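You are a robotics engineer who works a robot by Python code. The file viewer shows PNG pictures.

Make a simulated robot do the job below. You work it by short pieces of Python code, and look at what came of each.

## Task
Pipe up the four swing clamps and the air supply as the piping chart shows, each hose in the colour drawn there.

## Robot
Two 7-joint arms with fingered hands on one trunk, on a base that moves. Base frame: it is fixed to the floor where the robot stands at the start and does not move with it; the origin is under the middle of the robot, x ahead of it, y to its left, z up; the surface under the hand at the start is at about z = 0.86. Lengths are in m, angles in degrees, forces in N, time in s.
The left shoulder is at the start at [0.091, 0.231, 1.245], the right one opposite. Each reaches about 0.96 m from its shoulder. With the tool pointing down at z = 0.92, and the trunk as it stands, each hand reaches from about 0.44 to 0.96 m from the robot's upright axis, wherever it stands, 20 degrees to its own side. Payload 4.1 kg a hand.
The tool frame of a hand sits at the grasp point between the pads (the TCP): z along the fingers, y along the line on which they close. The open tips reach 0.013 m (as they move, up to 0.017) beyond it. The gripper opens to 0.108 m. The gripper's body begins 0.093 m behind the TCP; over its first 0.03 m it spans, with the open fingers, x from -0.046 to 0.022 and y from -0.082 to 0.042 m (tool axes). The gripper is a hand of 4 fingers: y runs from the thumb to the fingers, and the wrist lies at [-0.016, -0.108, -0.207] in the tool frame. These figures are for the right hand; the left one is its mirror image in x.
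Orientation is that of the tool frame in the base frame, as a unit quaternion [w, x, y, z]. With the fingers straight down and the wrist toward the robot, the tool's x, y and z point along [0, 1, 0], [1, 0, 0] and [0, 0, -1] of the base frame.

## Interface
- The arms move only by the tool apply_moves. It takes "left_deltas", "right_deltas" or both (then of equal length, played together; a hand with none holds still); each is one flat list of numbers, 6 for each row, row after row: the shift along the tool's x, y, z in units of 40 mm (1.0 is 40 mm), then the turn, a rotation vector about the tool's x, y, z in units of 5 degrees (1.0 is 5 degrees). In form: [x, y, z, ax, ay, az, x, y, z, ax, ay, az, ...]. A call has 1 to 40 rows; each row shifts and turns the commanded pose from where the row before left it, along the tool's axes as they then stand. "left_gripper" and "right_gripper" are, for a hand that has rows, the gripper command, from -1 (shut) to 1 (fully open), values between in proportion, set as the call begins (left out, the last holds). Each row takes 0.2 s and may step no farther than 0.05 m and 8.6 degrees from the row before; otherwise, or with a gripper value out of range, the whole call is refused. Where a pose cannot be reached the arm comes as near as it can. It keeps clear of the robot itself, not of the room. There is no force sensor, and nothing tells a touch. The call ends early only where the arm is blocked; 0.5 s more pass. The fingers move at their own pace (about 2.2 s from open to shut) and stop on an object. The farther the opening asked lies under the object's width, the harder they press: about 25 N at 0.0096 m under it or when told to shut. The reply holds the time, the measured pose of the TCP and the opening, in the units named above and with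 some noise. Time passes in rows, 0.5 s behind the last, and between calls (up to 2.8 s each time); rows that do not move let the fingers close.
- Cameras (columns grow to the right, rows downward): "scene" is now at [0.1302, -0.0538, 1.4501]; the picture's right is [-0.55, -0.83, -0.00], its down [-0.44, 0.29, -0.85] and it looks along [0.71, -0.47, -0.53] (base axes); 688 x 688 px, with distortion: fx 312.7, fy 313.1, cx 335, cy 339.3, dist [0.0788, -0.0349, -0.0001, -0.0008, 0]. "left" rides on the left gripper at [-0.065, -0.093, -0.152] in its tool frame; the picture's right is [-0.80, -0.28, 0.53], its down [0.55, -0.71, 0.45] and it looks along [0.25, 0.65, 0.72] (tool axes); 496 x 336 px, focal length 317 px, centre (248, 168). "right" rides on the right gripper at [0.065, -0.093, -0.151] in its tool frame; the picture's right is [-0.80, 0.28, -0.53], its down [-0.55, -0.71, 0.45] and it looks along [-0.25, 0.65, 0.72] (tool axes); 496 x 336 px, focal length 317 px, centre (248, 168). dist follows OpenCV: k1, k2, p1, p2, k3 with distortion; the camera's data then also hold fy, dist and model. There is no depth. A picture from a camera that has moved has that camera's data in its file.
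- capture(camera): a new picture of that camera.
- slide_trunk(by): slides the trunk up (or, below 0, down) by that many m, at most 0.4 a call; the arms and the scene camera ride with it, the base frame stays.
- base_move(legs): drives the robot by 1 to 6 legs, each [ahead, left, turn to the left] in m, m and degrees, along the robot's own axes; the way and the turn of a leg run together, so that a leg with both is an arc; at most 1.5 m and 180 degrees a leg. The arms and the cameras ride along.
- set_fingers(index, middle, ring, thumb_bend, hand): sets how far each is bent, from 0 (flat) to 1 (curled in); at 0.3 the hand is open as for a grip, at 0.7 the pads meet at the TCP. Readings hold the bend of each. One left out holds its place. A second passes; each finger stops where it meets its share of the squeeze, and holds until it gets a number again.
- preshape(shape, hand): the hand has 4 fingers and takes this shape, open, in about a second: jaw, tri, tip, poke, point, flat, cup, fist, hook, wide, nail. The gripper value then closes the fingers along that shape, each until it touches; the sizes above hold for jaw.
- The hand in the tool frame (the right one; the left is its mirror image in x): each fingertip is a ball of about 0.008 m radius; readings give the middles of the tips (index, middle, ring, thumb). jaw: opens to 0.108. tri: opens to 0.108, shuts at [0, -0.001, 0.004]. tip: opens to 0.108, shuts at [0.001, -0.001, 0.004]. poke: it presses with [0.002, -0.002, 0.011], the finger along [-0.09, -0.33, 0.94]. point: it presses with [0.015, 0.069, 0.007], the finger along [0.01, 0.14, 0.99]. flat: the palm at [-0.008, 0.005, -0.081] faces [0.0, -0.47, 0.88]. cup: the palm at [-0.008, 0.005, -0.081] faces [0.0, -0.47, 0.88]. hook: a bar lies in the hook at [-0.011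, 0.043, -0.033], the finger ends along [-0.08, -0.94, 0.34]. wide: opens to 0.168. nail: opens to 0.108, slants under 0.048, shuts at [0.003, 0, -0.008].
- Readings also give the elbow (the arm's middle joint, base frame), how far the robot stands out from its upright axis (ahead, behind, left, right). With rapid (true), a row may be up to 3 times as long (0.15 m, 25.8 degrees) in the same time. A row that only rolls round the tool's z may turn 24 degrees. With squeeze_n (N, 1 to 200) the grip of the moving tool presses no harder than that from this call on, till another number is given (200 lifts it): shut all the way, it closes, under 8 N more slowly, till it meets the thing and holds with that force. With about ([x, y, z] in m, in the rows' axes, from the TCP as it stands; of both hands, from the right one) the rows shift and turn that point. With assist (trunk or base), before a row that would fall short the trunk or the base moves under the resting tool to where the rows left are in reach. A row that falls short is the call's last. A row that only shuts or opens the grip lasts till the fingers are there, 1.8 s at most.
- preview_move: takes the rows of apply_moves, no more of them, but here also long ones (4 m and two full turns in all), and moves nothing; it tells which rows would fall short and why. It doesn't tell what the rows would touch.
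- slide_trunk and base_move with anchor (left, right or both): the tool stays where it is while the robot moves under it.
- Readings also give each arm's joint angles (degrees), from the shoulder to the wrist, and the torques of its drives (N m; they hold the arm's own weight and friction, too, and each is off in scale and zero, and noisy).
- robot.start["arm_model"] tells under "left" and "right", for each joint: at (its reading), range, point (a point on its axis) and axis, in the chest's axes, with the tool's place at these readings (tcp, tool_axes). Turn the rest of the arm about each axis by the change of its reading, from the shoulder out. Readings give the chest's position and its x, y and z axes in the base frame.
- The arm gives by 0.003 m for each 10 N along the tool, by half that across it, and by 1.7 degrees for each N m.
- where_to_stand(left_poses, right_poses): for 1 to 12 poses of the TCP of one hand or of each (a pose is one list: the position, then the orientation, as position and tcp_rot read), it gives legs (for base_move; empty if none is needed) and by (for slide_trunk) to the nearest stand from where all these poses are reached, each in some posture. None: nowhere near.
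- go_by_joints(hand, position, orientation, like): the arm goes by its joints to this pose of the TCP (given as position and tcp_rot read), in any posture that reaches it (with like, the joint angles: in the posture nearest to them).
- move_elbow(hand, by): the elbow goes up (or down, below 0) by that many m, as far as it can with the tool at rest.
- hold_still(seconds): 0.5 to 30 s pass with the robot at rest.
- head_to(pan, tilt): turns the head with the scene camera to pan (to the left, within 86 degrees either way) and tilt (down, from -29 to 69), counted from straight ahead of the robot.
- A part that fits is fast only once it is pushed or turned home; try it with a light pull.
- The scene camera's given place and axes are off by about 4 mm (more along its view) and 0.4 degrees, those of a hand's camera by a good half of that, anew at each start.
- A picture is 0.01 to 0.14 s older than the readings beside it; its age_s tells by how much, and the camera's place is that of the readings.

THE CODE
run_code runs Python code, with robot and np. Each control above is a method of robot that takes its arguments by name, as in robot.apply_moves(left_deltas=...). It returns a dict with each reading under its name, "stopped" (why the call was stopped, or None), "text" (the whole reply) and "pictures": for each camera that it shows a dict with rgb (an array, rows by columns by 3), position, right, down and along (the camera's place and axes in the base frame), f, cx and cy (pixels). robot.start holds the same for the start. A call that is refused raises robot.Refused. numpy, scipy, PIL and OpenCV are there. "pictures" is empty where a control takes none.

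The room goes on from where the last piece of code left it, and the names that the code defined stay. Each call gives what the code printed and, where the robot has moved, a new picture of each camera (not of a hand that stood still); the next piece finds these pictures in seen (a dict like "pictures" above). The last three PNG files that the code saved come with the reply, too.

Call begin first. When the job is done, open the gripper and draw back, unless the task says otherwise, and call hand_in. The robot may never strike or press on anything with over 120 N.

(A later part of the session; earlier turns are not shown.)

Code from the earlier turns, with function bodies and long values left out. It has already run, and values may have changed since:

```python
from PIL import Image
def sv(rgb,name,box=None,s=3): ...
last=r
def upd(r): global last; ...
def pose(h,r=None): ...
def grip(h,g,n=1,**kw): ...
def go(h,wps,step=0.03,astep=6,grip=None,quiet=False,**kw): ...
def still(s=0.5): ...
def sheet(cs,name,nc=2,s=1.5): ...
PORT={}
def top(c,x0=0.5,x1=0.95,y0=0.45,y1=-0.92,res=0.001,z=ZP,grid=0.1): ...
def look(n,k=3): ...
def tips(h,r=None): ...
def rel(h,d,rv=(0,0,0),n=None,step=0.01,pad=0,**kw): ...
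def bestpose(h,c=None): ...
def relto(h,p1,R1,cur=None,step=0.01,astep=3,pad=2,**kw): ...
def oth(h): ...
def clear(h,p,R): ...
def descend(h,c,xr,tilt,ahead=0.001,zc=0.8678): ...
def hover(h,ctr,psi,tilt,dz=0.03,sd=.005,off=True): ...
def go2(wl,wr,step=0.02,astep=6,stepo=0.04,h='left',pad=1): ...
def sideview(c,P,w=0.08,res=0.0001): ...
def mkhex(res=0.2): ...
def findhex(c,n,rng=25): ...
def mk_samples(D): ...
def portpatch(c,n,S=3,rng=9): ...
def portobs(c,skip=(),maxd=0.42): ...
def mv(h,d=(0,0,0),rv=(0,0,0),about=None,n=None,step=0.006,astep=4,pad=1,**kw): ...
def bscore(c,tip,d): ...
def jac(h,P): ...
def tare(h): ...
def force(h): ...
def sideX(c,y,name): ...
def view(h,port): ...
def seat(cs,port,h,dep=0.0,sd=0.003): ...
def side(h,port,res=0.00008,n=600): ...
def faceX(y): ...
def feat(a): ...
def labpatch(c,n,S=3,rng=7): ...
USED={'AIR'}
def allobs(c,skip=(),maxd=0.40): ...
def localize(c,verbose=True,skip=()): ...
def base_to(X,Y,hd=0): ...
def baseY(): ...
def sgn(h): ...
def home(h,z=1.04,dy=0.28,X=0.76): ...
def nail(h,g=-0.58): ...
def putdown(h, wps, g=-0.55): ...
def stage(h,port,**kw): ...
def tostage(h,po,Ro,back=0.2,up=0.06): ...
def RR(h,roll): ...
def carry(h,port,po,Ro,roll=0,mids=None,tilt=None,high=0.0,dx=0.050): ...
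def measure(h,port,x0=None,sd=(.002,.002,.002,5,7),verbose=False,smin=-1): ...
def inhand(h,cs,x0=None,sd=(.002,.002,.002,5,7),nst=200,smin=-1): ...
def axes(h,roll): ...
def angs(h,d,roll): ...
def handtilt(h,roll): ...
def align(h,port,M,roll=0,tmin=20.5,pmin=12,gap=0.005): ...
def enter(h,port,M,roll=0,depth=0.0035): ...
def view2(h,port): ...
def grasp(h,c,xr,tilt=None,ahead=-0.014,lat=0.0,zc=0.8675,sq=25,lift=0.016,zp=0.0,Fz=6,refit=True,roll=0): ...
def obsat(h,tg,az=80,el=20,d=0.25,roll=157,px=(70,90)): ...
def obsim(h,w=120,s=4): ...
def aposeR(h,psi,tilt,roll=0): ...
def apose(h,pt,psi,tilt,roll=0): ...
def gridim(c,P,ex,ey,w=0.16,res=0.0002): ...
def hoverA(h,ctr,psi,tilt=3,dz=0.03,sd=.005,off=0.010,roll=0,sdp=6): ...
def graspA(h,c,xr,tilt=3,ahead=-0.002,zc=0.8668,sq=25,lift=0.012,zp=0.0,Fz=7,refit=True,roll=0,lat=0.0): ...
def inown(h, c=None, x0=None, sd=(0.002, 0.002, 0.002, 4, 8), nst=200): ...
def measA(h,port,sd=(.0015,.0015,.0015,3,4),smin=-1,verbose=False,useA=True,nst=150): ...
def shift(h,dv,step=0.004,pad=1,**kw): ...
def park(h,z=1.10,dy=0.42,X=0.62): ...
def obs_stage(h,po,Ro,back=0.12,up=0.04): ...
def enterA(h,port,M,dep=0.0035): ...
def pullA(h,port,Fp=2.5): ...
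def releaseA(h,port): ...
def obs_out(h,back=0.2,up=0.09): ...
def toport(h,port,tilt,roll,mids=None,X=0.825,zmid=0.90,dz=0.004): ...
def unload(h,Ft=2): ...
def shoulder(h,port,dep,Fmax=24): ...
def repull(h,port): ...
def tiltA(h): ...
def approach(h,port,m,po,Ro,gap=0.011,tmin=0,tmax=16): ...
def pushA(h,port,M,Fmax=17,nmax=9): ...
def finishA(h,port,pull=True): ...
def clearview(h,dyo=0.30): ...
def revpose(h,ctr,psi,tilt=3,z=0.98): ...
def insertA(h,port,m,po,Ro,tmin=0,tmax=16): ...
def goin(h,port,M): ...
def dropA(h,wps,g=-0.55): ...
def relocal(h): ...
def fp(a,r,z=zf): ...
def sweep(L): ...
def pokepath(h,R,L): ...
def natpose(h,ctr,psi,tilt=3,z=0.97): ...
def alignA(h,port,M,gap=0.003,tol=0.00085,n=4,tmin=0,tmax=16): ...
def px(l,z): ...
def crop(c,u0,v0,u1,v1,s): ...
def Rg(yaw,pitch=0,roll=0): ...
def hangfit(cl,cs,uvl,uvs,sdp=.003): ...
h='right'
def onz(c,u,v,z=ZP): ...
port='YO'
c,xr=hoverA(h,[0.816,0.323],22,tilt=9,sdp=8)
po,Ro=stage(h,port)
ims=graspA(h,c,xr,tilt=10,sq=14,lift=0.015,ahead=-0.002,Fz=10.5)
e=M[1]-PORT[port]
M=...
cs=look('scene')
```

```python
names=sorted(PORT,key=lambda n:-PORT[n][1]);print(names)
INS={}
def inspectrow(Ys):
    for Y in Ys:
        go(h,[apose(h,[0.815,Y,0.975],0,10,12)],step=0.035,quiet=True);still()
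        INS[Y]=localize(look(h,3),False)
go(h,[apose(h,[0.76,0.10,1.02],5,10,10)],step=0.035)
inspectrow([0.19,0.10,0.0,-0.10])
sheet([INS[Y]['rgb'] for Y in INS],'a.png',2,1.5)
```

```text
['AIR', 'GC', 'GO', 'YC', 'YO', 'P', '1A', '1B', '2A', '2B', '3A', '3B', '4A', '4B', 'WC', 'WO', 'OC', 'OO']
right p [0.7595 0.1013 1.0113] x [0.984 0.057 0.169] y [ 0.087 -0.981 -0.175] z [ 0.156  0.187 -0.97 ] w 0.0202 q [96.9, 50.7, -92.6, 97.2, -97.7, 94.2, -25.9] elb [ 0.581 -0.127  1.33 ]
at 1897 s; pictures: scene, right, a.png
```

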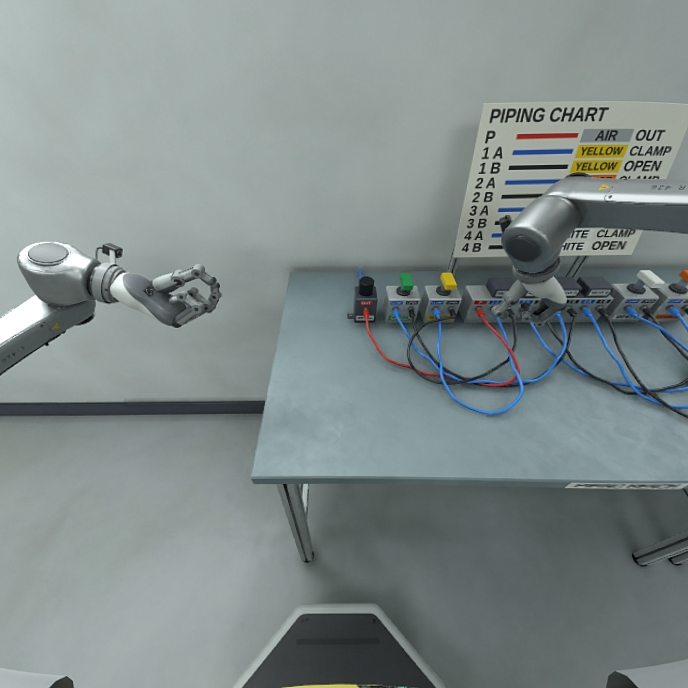

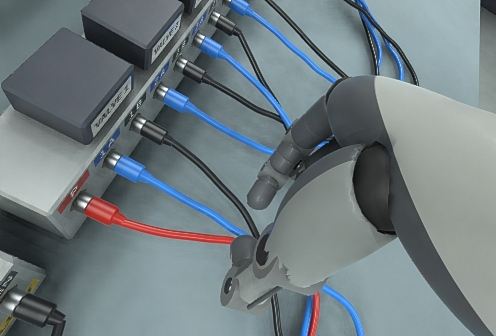

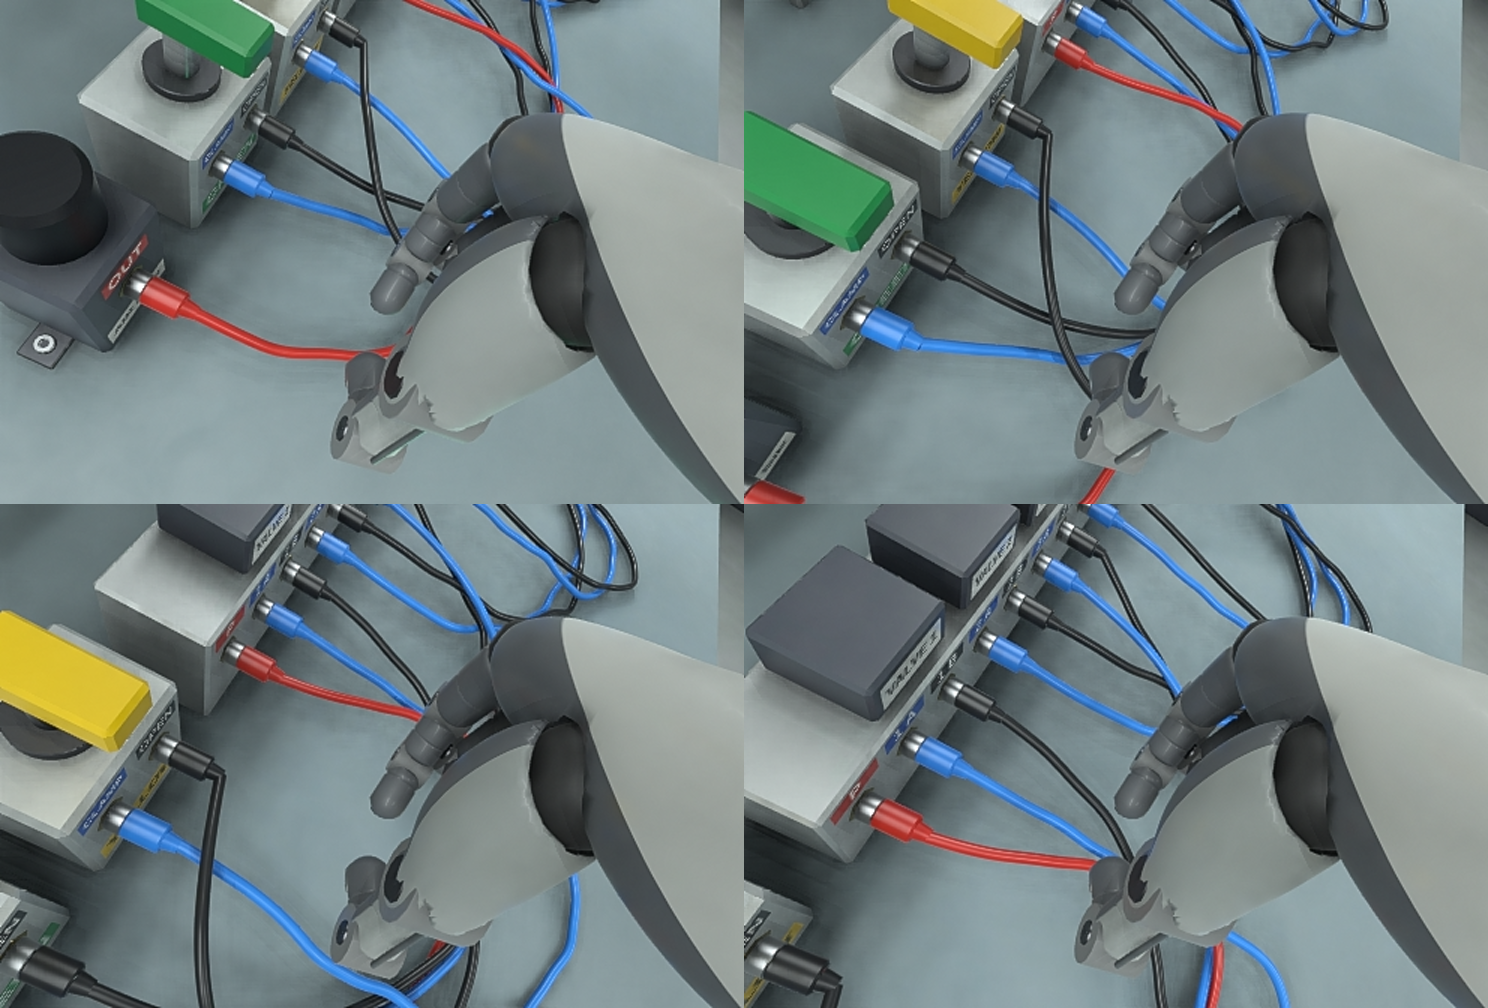

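```python
for n,Y in [('AIR',0.19),('GC',0.19),('GO',0.10),('YC',0.10),('YO',0.0),('P',-0.10),('1A',-0.10),('1B',-0.10),('2A',-0.10),('2B',-0.10)]:
    print(n,end=' ');seat([INS[Y]],n,h,sd=0.002)
go(h,[apose(h,[0.76,-0.06,1.0],0,8,5),apose(h,[0.67,0.05,0.97],10,5,0)],step=0.035);still()
A=look(h,3);cs=look('scene',3)
sv(A['rgb'],'a.png',s=2)
Image.fromarray(np.hstack([top(c_,0.58,0.92,0.2,-0.14,res=0.0005,z=0.87,grid=0.05) for c_ in (A,cs)])).save('b.png')
```

```text
AIR gap -0.1 mm psi -0.7 pit -1.3 [0.44] [-17.1   0.   -0.1]
GC gap -0.7 mm psi 0.4 pit -1.5 [0.45] [-16.5   0.2  -0.3]
GO gap -0.4 mm psi -1.2 pit 0.5 [0.35] [-16.8   0.4  -0.4]
YC gap -0.4 mm psi 0.0 pit -1.3 [0.43] [-16.8   0.2  -0.4]
YO gap -0.1 mm psi 1.4 pit -1.8 [0.34] [-17.1  -0.1  -0.1]
P gap -0.3 mm psi -0.2 pit -0.3 [0.47] [-16.9   0.1   0. ]
1A gap -0.4 mm psi -0.5 pit -0.3 [0.43] [-16.8   0.1  -0. ]
1B gap -0.4 mm psi -1.0 pit 1.3 [0.35] [-16.8   0.3  -0.3]
2A gap -0.3 mm psi 0.6 pit -1.5 [0.43] [-16.9   0.2  -0.3]
2B gap -0.5 mm psi 0.2 pit -1.6 [0.38] [-16.7   0.3  -0.7]
right p [0.6695 0.0501 0.961 ] x [0.98  0.177 0.087] y [ 0.177 -0.984  0.004] z [ 0.086  0.011 -0.996] w 0.0203 q [93.6, 53.1, -97.7, 113.9, -103.6, 100.1, -19.3] elb [ 0.573 -0.148  1.313]
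at 1900 s; pictures: scene, right, a.png, b.png
```

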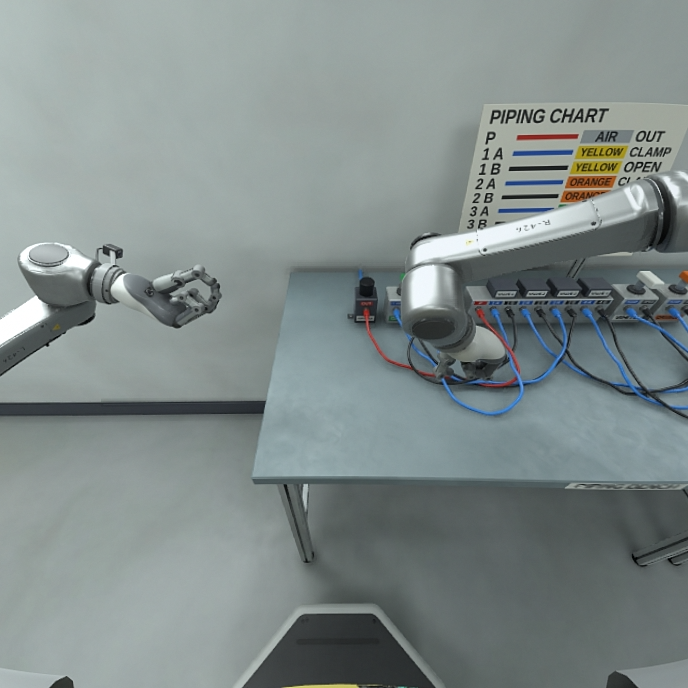

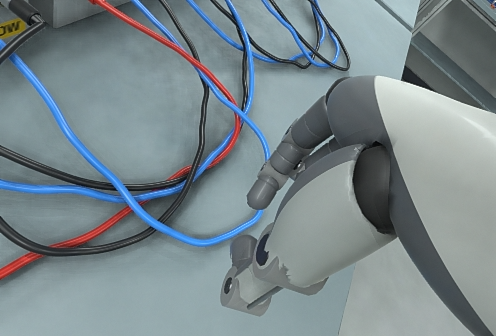

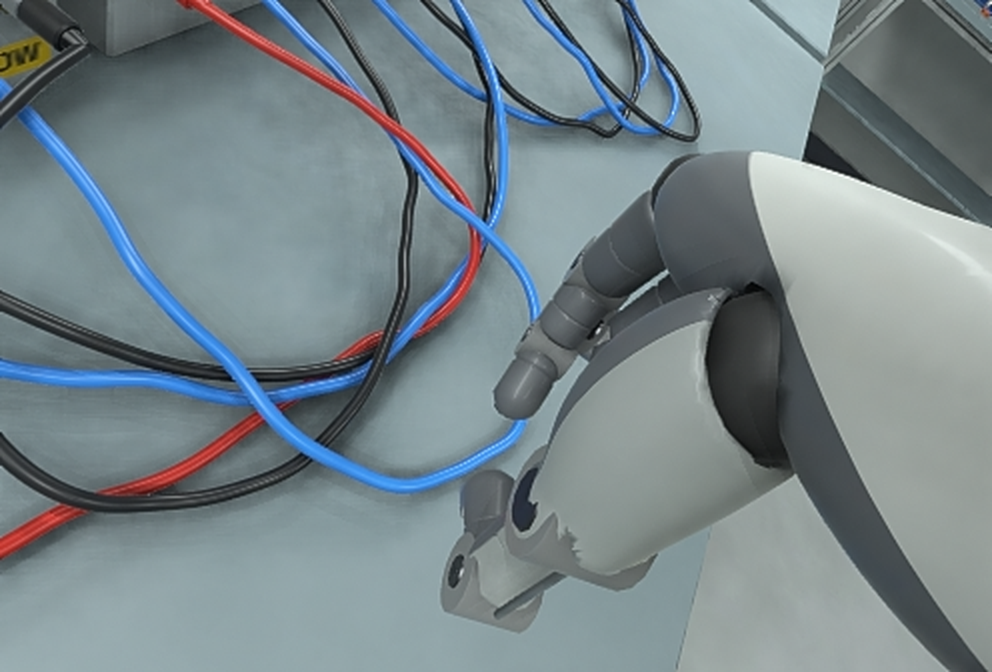

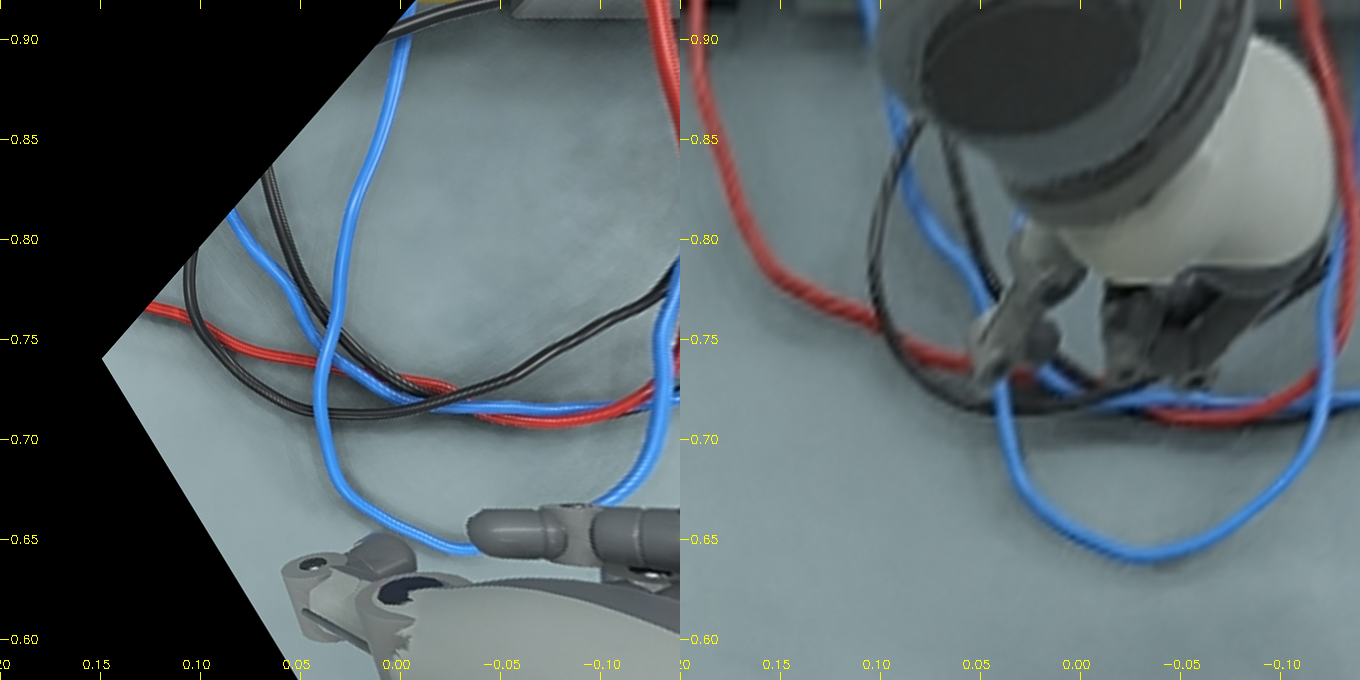

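```python
upd(robot.preshape(shape='poke',hand=h))
Rp=aposeR(h,10,3,-8);fb=np.array(last[h+'_fingertips'][0]);fpz=lambda P:(np.array(P)-Rp@fb,Rp)
go(h,[fpz([0.765,0.076,0.94]),fpz([0.765,0.076,0.895])],step=0.02,quiet=True);still();tare(h)
pts=[[0.762,0.075,0.880],[0.738,0.069,0.878],[0.729,0.067,0.872],[0.712,0.064,0.8715],[0.696,0.061,0.8715],[0.680,0.058,0.8715]]
for P_ in pts:
    relto(h,*fpz(P_),bestpose(h),step=0.006,pad=1);F=force(h);print(F,tips(h)[0])
    if np.linalg.norm(F)>5: break
A=look(h,2);sv(A['rgb'],'a.png',s=2)
```

```text
[0.7 0.2 0.3] [0.7624 0.0806 0.881 ]
[-0.6 -0.5 -1. ] [0.7371 0.0742 0.8779]
[-0.5 -0.8 -0.3] [0.728  0.0718 0.8734]
[-1.1 -0.8 -0.6] [0.7107 0.0699 0.8715]
[-2.1 -0.4 -1.1] [0.6951 0.063  0.8725]
[-2.1 -1.  -2.3] [0.6803 0.0618 0.8733]
at 1911 s; pictures: scene, right, a.png
```

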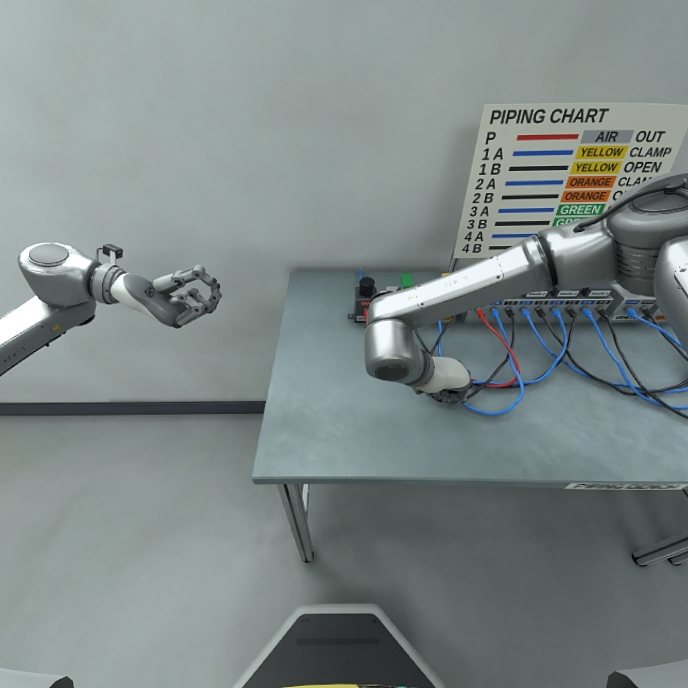

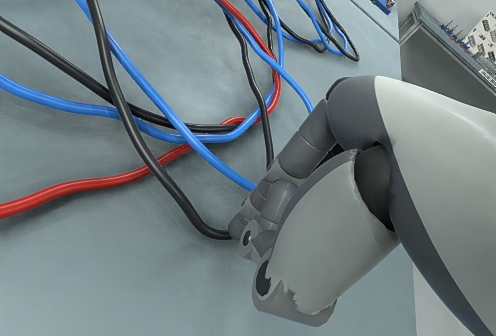

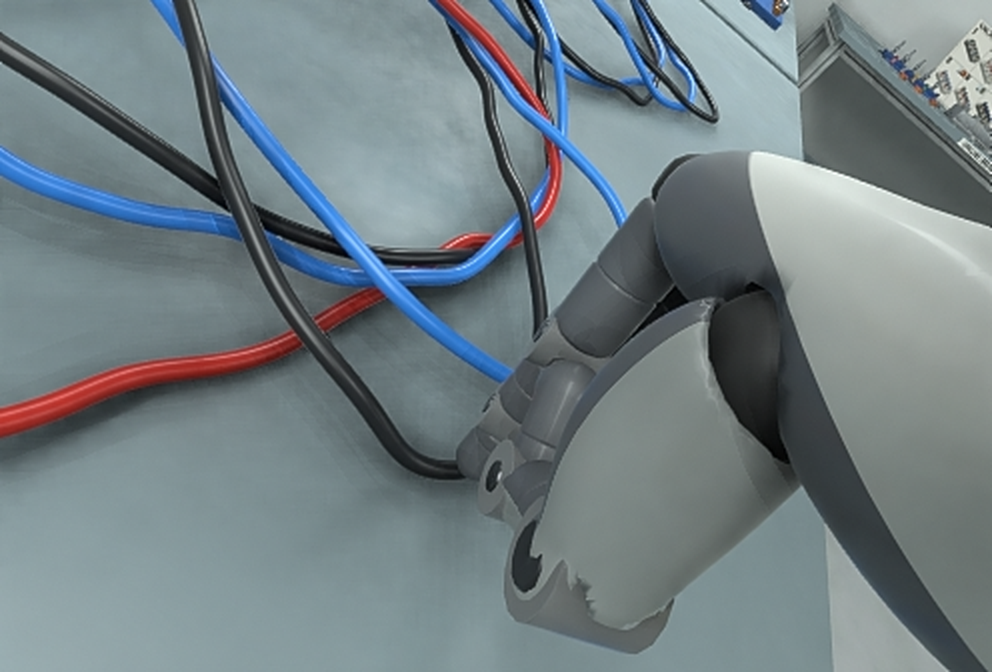

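```python
relto(h,*fpz([0.688,0.058,0.873]),bestpose(h),step=0.004,pad=1)
rel(h,[0.004,-0.003,0.05],step=0.012);print(force(h))
go(h,[apose(h,[0.72,0.03,1.0],5,8,5)],step=0.03,quiet=True)
nail(h)
inspectrow([0.03]);sv(INS[0.03]['rgb'],'a.png',s=2)
for n in ('YC','YO','P','1A','1B'): print(n,end=' ');seat([INS[0.03]],n,h,sd=0.002)
go(h,[apose(h,[0.74,-0.08,1.05],5,10,10)],step=0.035)
cs=look('scene');Image.fromarray(top(cs)).save('b.png')
```

```text
[-0.8 -2.1 -2.3]
right w 0.0236 [0.0012, 0.0193, -0.0075] [-0.0004, -0.0194, -0.009] [0.7, 0.93, 0.95, 0.3]
YC gap -0.6 mm psi -0.5 pit 0.4 [0.43] [-16.6   0.2  -0.1]
YO gap -0.3 mm psi 0.9 pit -1.0 [0.32] [-16.9   0.1  -0.3]
P gap 0.2 mm psi -0.2 pit -2.2 [0.43] [-17.3   0.2  -0.5]
1A gap -0.4 mm psi -0.3 pit -1.3 [0.43] [-16.8   0.2  -0.4]
1B gap -0.2 mm psi -0.7 pit -0.2 [0.41] [-17.    0.3  -1. ]
right p [ 0.7382 -0.0806  1.0401] x [0.984 0.053 0.172] y [ 0.084 -0.98  -0.178] z [ 0.159  0.19  -0.969] w 0.0237 q [100.2, 76.4, -100.8, 104.7, -99.3, 86.1, -43.0] elb [ 0.468 -0.252  1.365]
at 1921 s; pictures: scene, right, a.png, b.png
```

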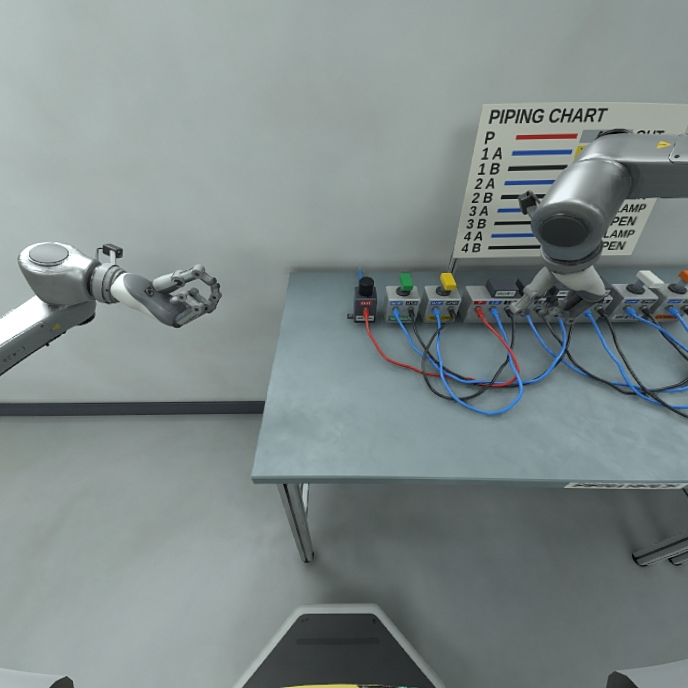

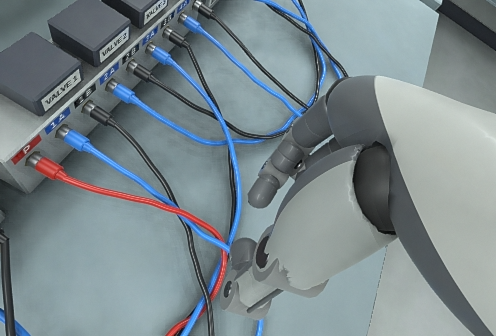

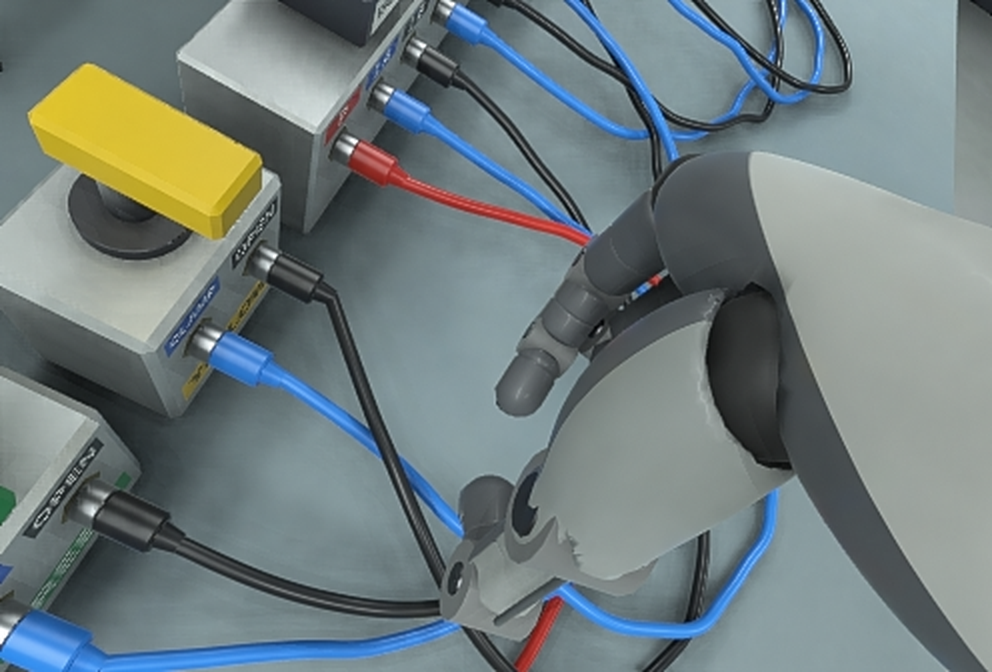

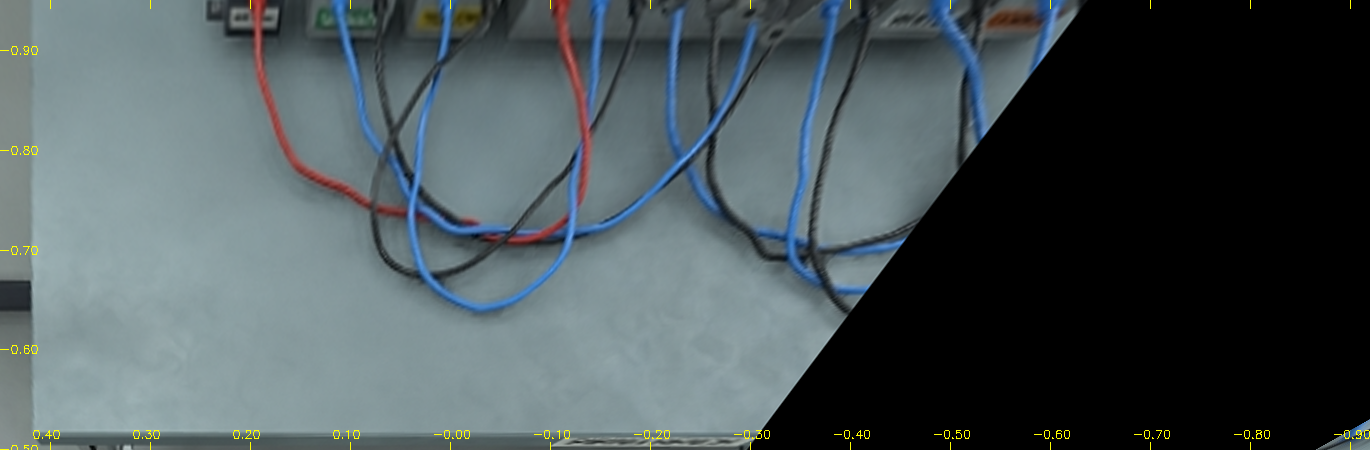

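```python
base_to(0.15,-0.19)
go(h,[apose(h,[0.77,-0.26,1.02],3,10,10)],step=0.04,quiet=True)
inspectrow([-0.22,-0.33,-0.43,-0.53])
sheet([INS[Y]['rgb'] for Y in (-0.22,-0.33,-0.43,-0.53)],'a.png',2,1.5)
for n,Y in [('3A',-0.22),('3B',-0.22),('4A',-0.33),('4B',-0.33),('WC',-0.43),('WO',-0.43),('OC',-0.53),('OO',-0.53)]:
    print(n,end=' ');seat([INS[Y]],n,h,sd=0.002)
go(h,[apose(h,[0.70,-0.55,1.05],5,10,10)],step=0.035)
```

```text
base [ 0.1538 -0.1897] 0.4
3A gap -0.4 mm psi 0.7 pit -1.9 [0.42] [-16.8   0.3  -0.4]
3B gap -0.4 mm psi -0.1 pit -1.3 [0.34] [-16.8   0.1  -0.2]
4A gap -0.5 mm psi -0.8 pit -0.1 [0.42] [-16.7   0.2  -0.1]
4B gap 0.3 mm psi 0.2 pit -1.6 [0.33] [-17.5   0.   -0.3]
WC gap -0.5 mm psi -0.5 pit 0.4 [0.41] [-16.7   0.3  -0.1]
WO gap -0.5 mm psi -0.8 pit 1.4 [0.37] [-16.7   0.2  -0.2]
OC gap -0.6 mm psi -0.7 pit -0.6 [0.43] [-16.5   0.1   0. ]
OO gap -0.2 mm psi -0.8 pit 0.4 [0.5] [-17.   -0.    0.1]
right p [ 0.6972 -0.5489  1.0423] x [0.983 0.052 0.176] y [ 0.084 -0.981 -0.177] z [ 0.164  0.189 -0.968] w 0.0237 q [100.0, 81.7, -100.0, 113.2, -100.5, 87.5, -39.8] elb [ 0.442 -0.733  1.366]
at 1934 s; pictures: scene, right, left, a.png
```

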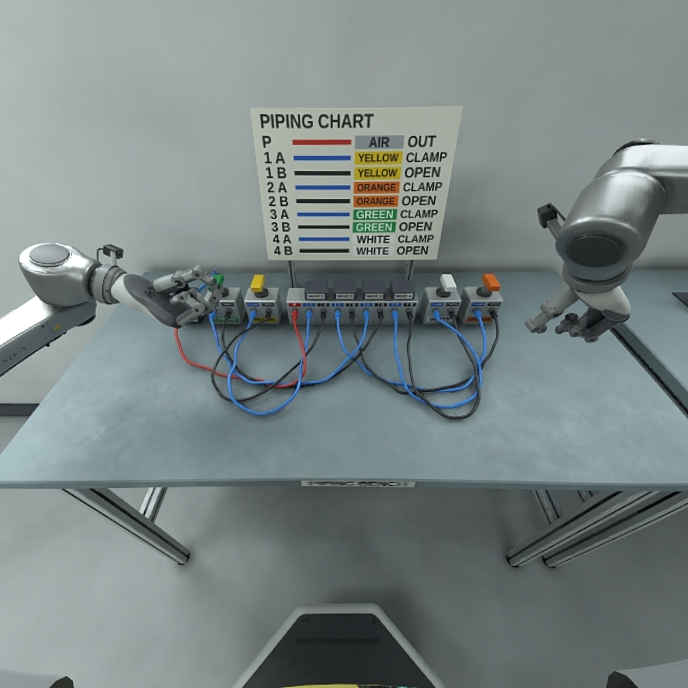

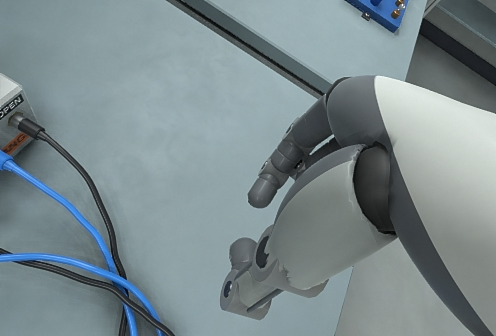

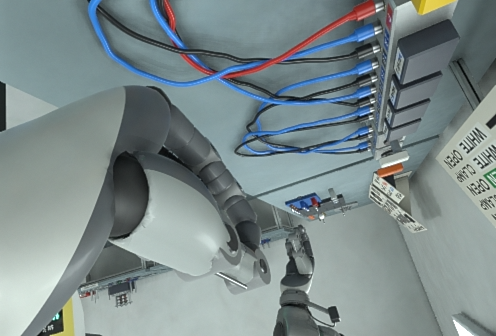

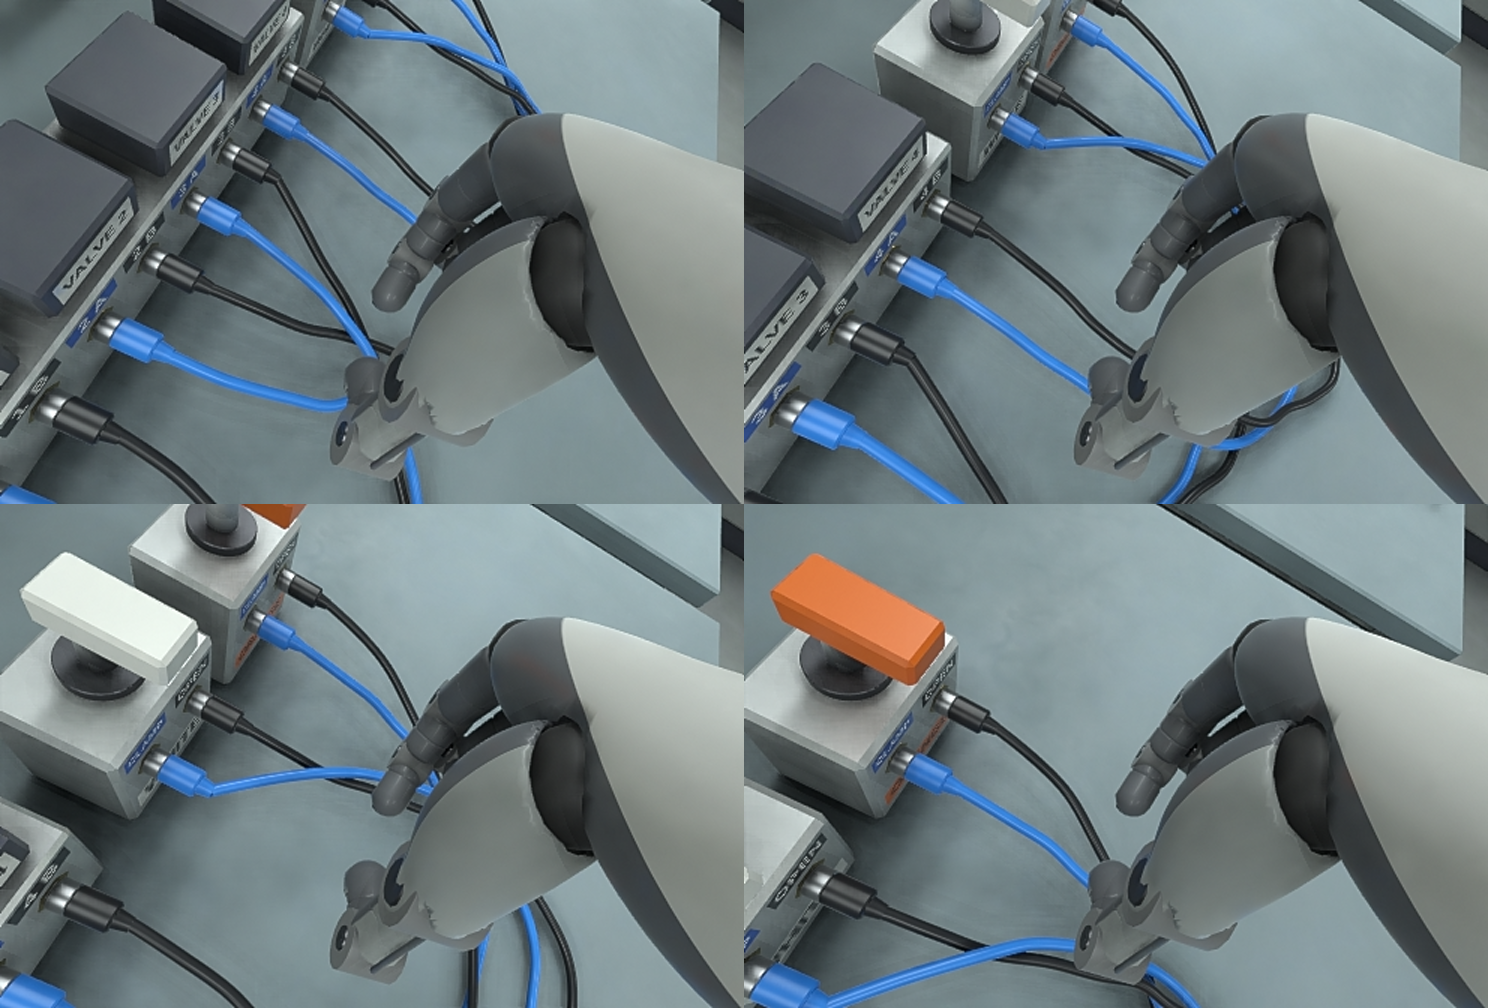

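```python
go('left',[(pose('left')[0]+[-0.03,0.15,0.03],None)],step=0.04)
base_to(-0.08,-0.19)
for hh_ in ('left','right'):
    upd(robot.preshape(shape='jaw',hand=hh_));grip(hh_,1,3,squeeze_n=200)
upd(robot.hold_still(seconds=3))
cs=look('scene',4);Image.fromarray(crop(cs,175,85,485,365,5)).save('a.png')
print(last['left_grip_width'],last['right_grip_width'],pose('left')[0],pose('right')[0])
```

```text
left p [0.7358 0.1744 1.1275] x [-0.967 -0.084  0.239] y [-0.197 -0.342 -0.919] z [ 0.159 -0.936  0.315] w 0.0 q [29.9, 71.8, -28.1, 73.3, -31.2, 88.4, -78.1] elb [0.372 0.394 1.129]
base [-0.0763 -0.1926] 0.4
left w 0.1056 [-0.0083, 0.0563, 0.0044] [0.0065, -0.0607, 0.0018] [0.32, 0.3, 0.3, 0.31]
right w 0.1065 [0.0082, 0.0597, 0.0041] [-0.0066, -0.061, 0.0013] [0.31, 0.3, 0.3, 0.3]
0.1056 0.1065 [0.4999 0.1733 1.1274] [ 0.4621 -0.5509  1.043 ]
at 1945 s; pictures: scene, right, left, a.png
```

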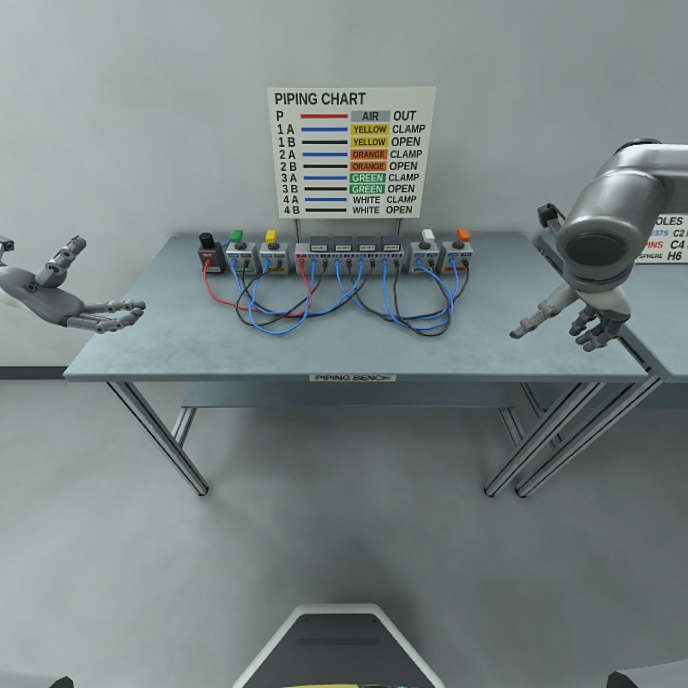

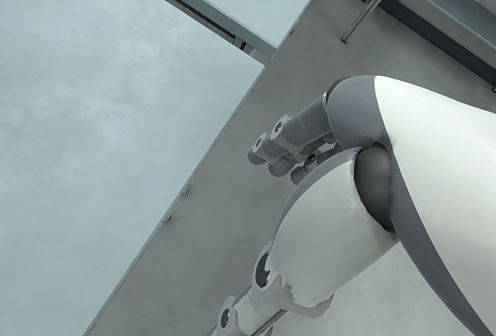

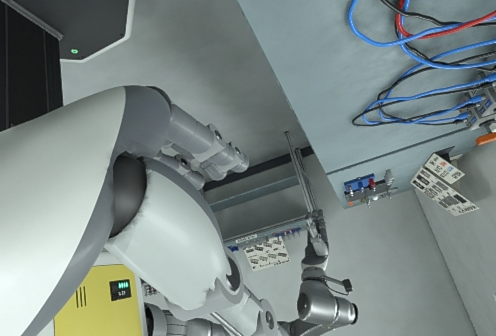

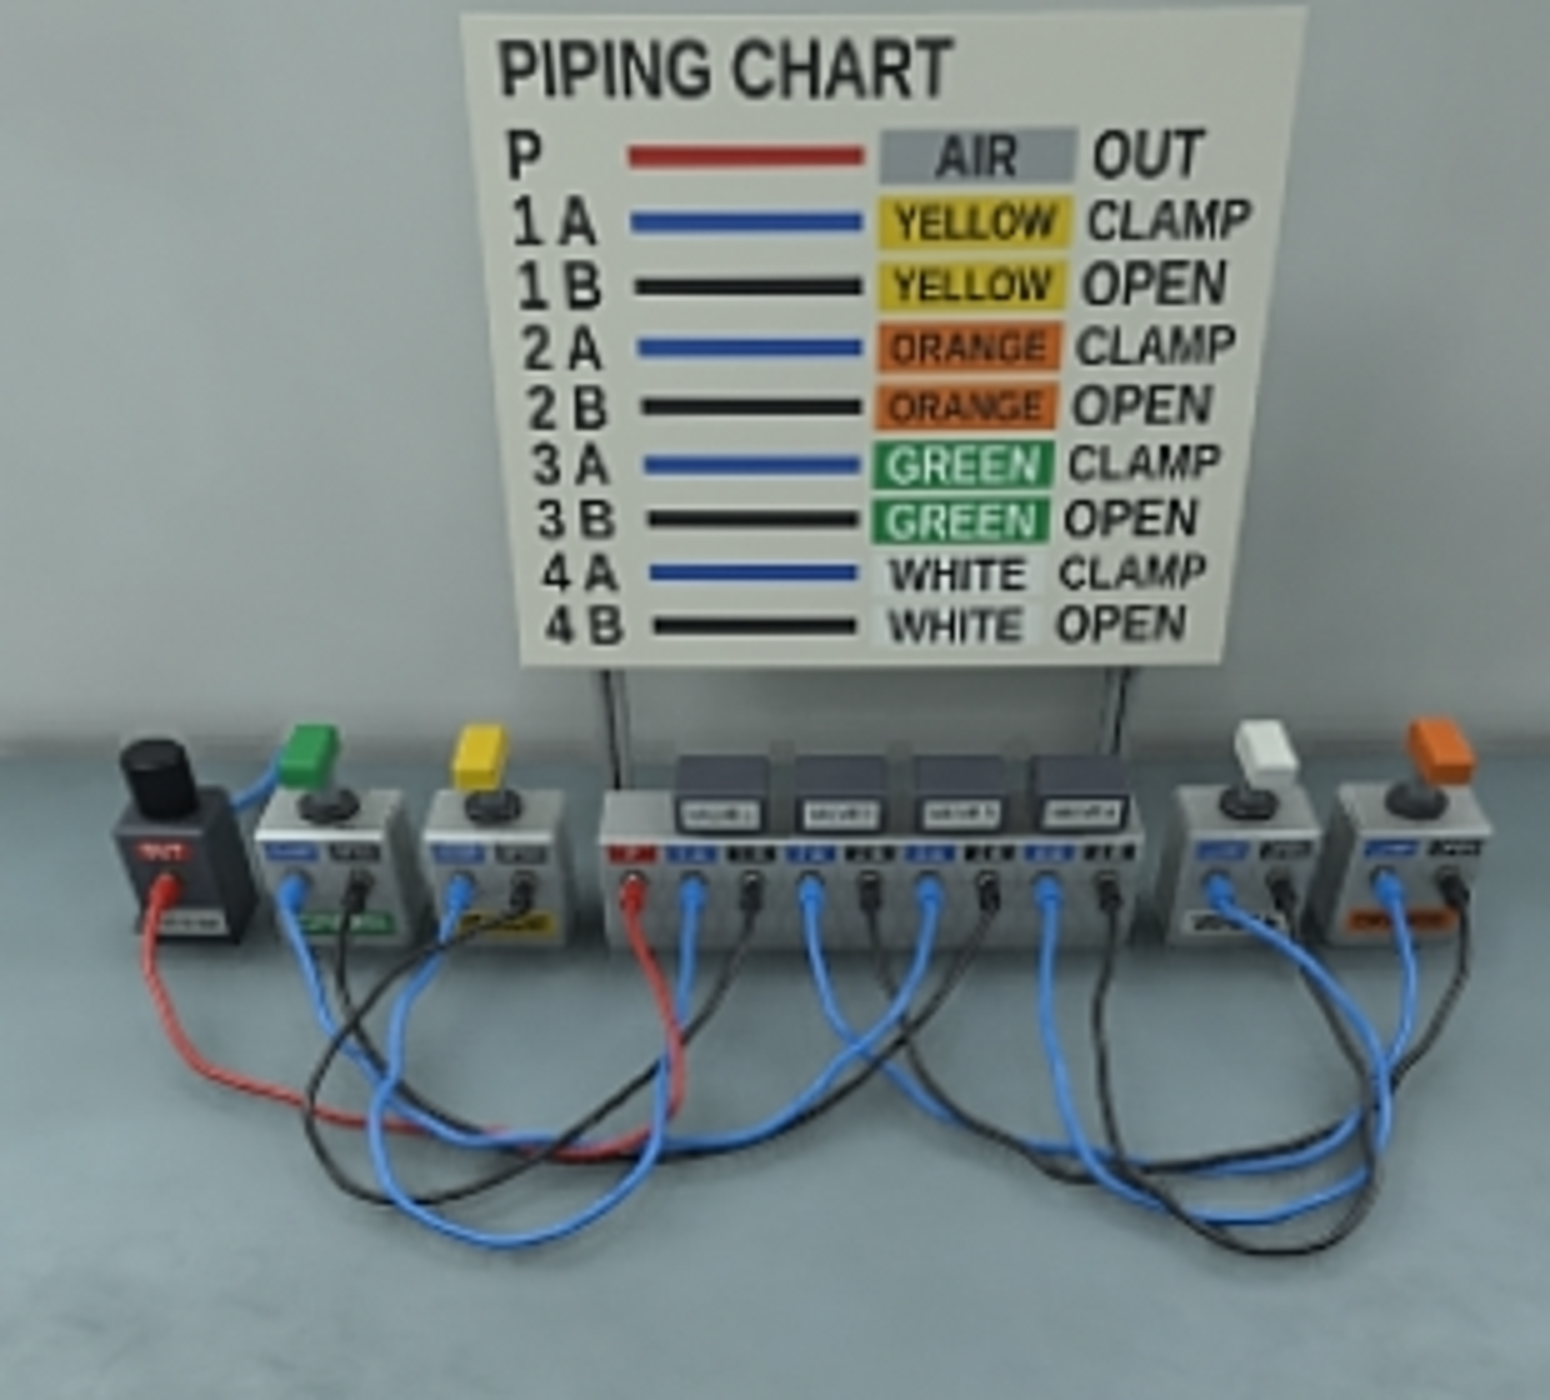

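Request:
hand_in()

```text
Handed in.
```

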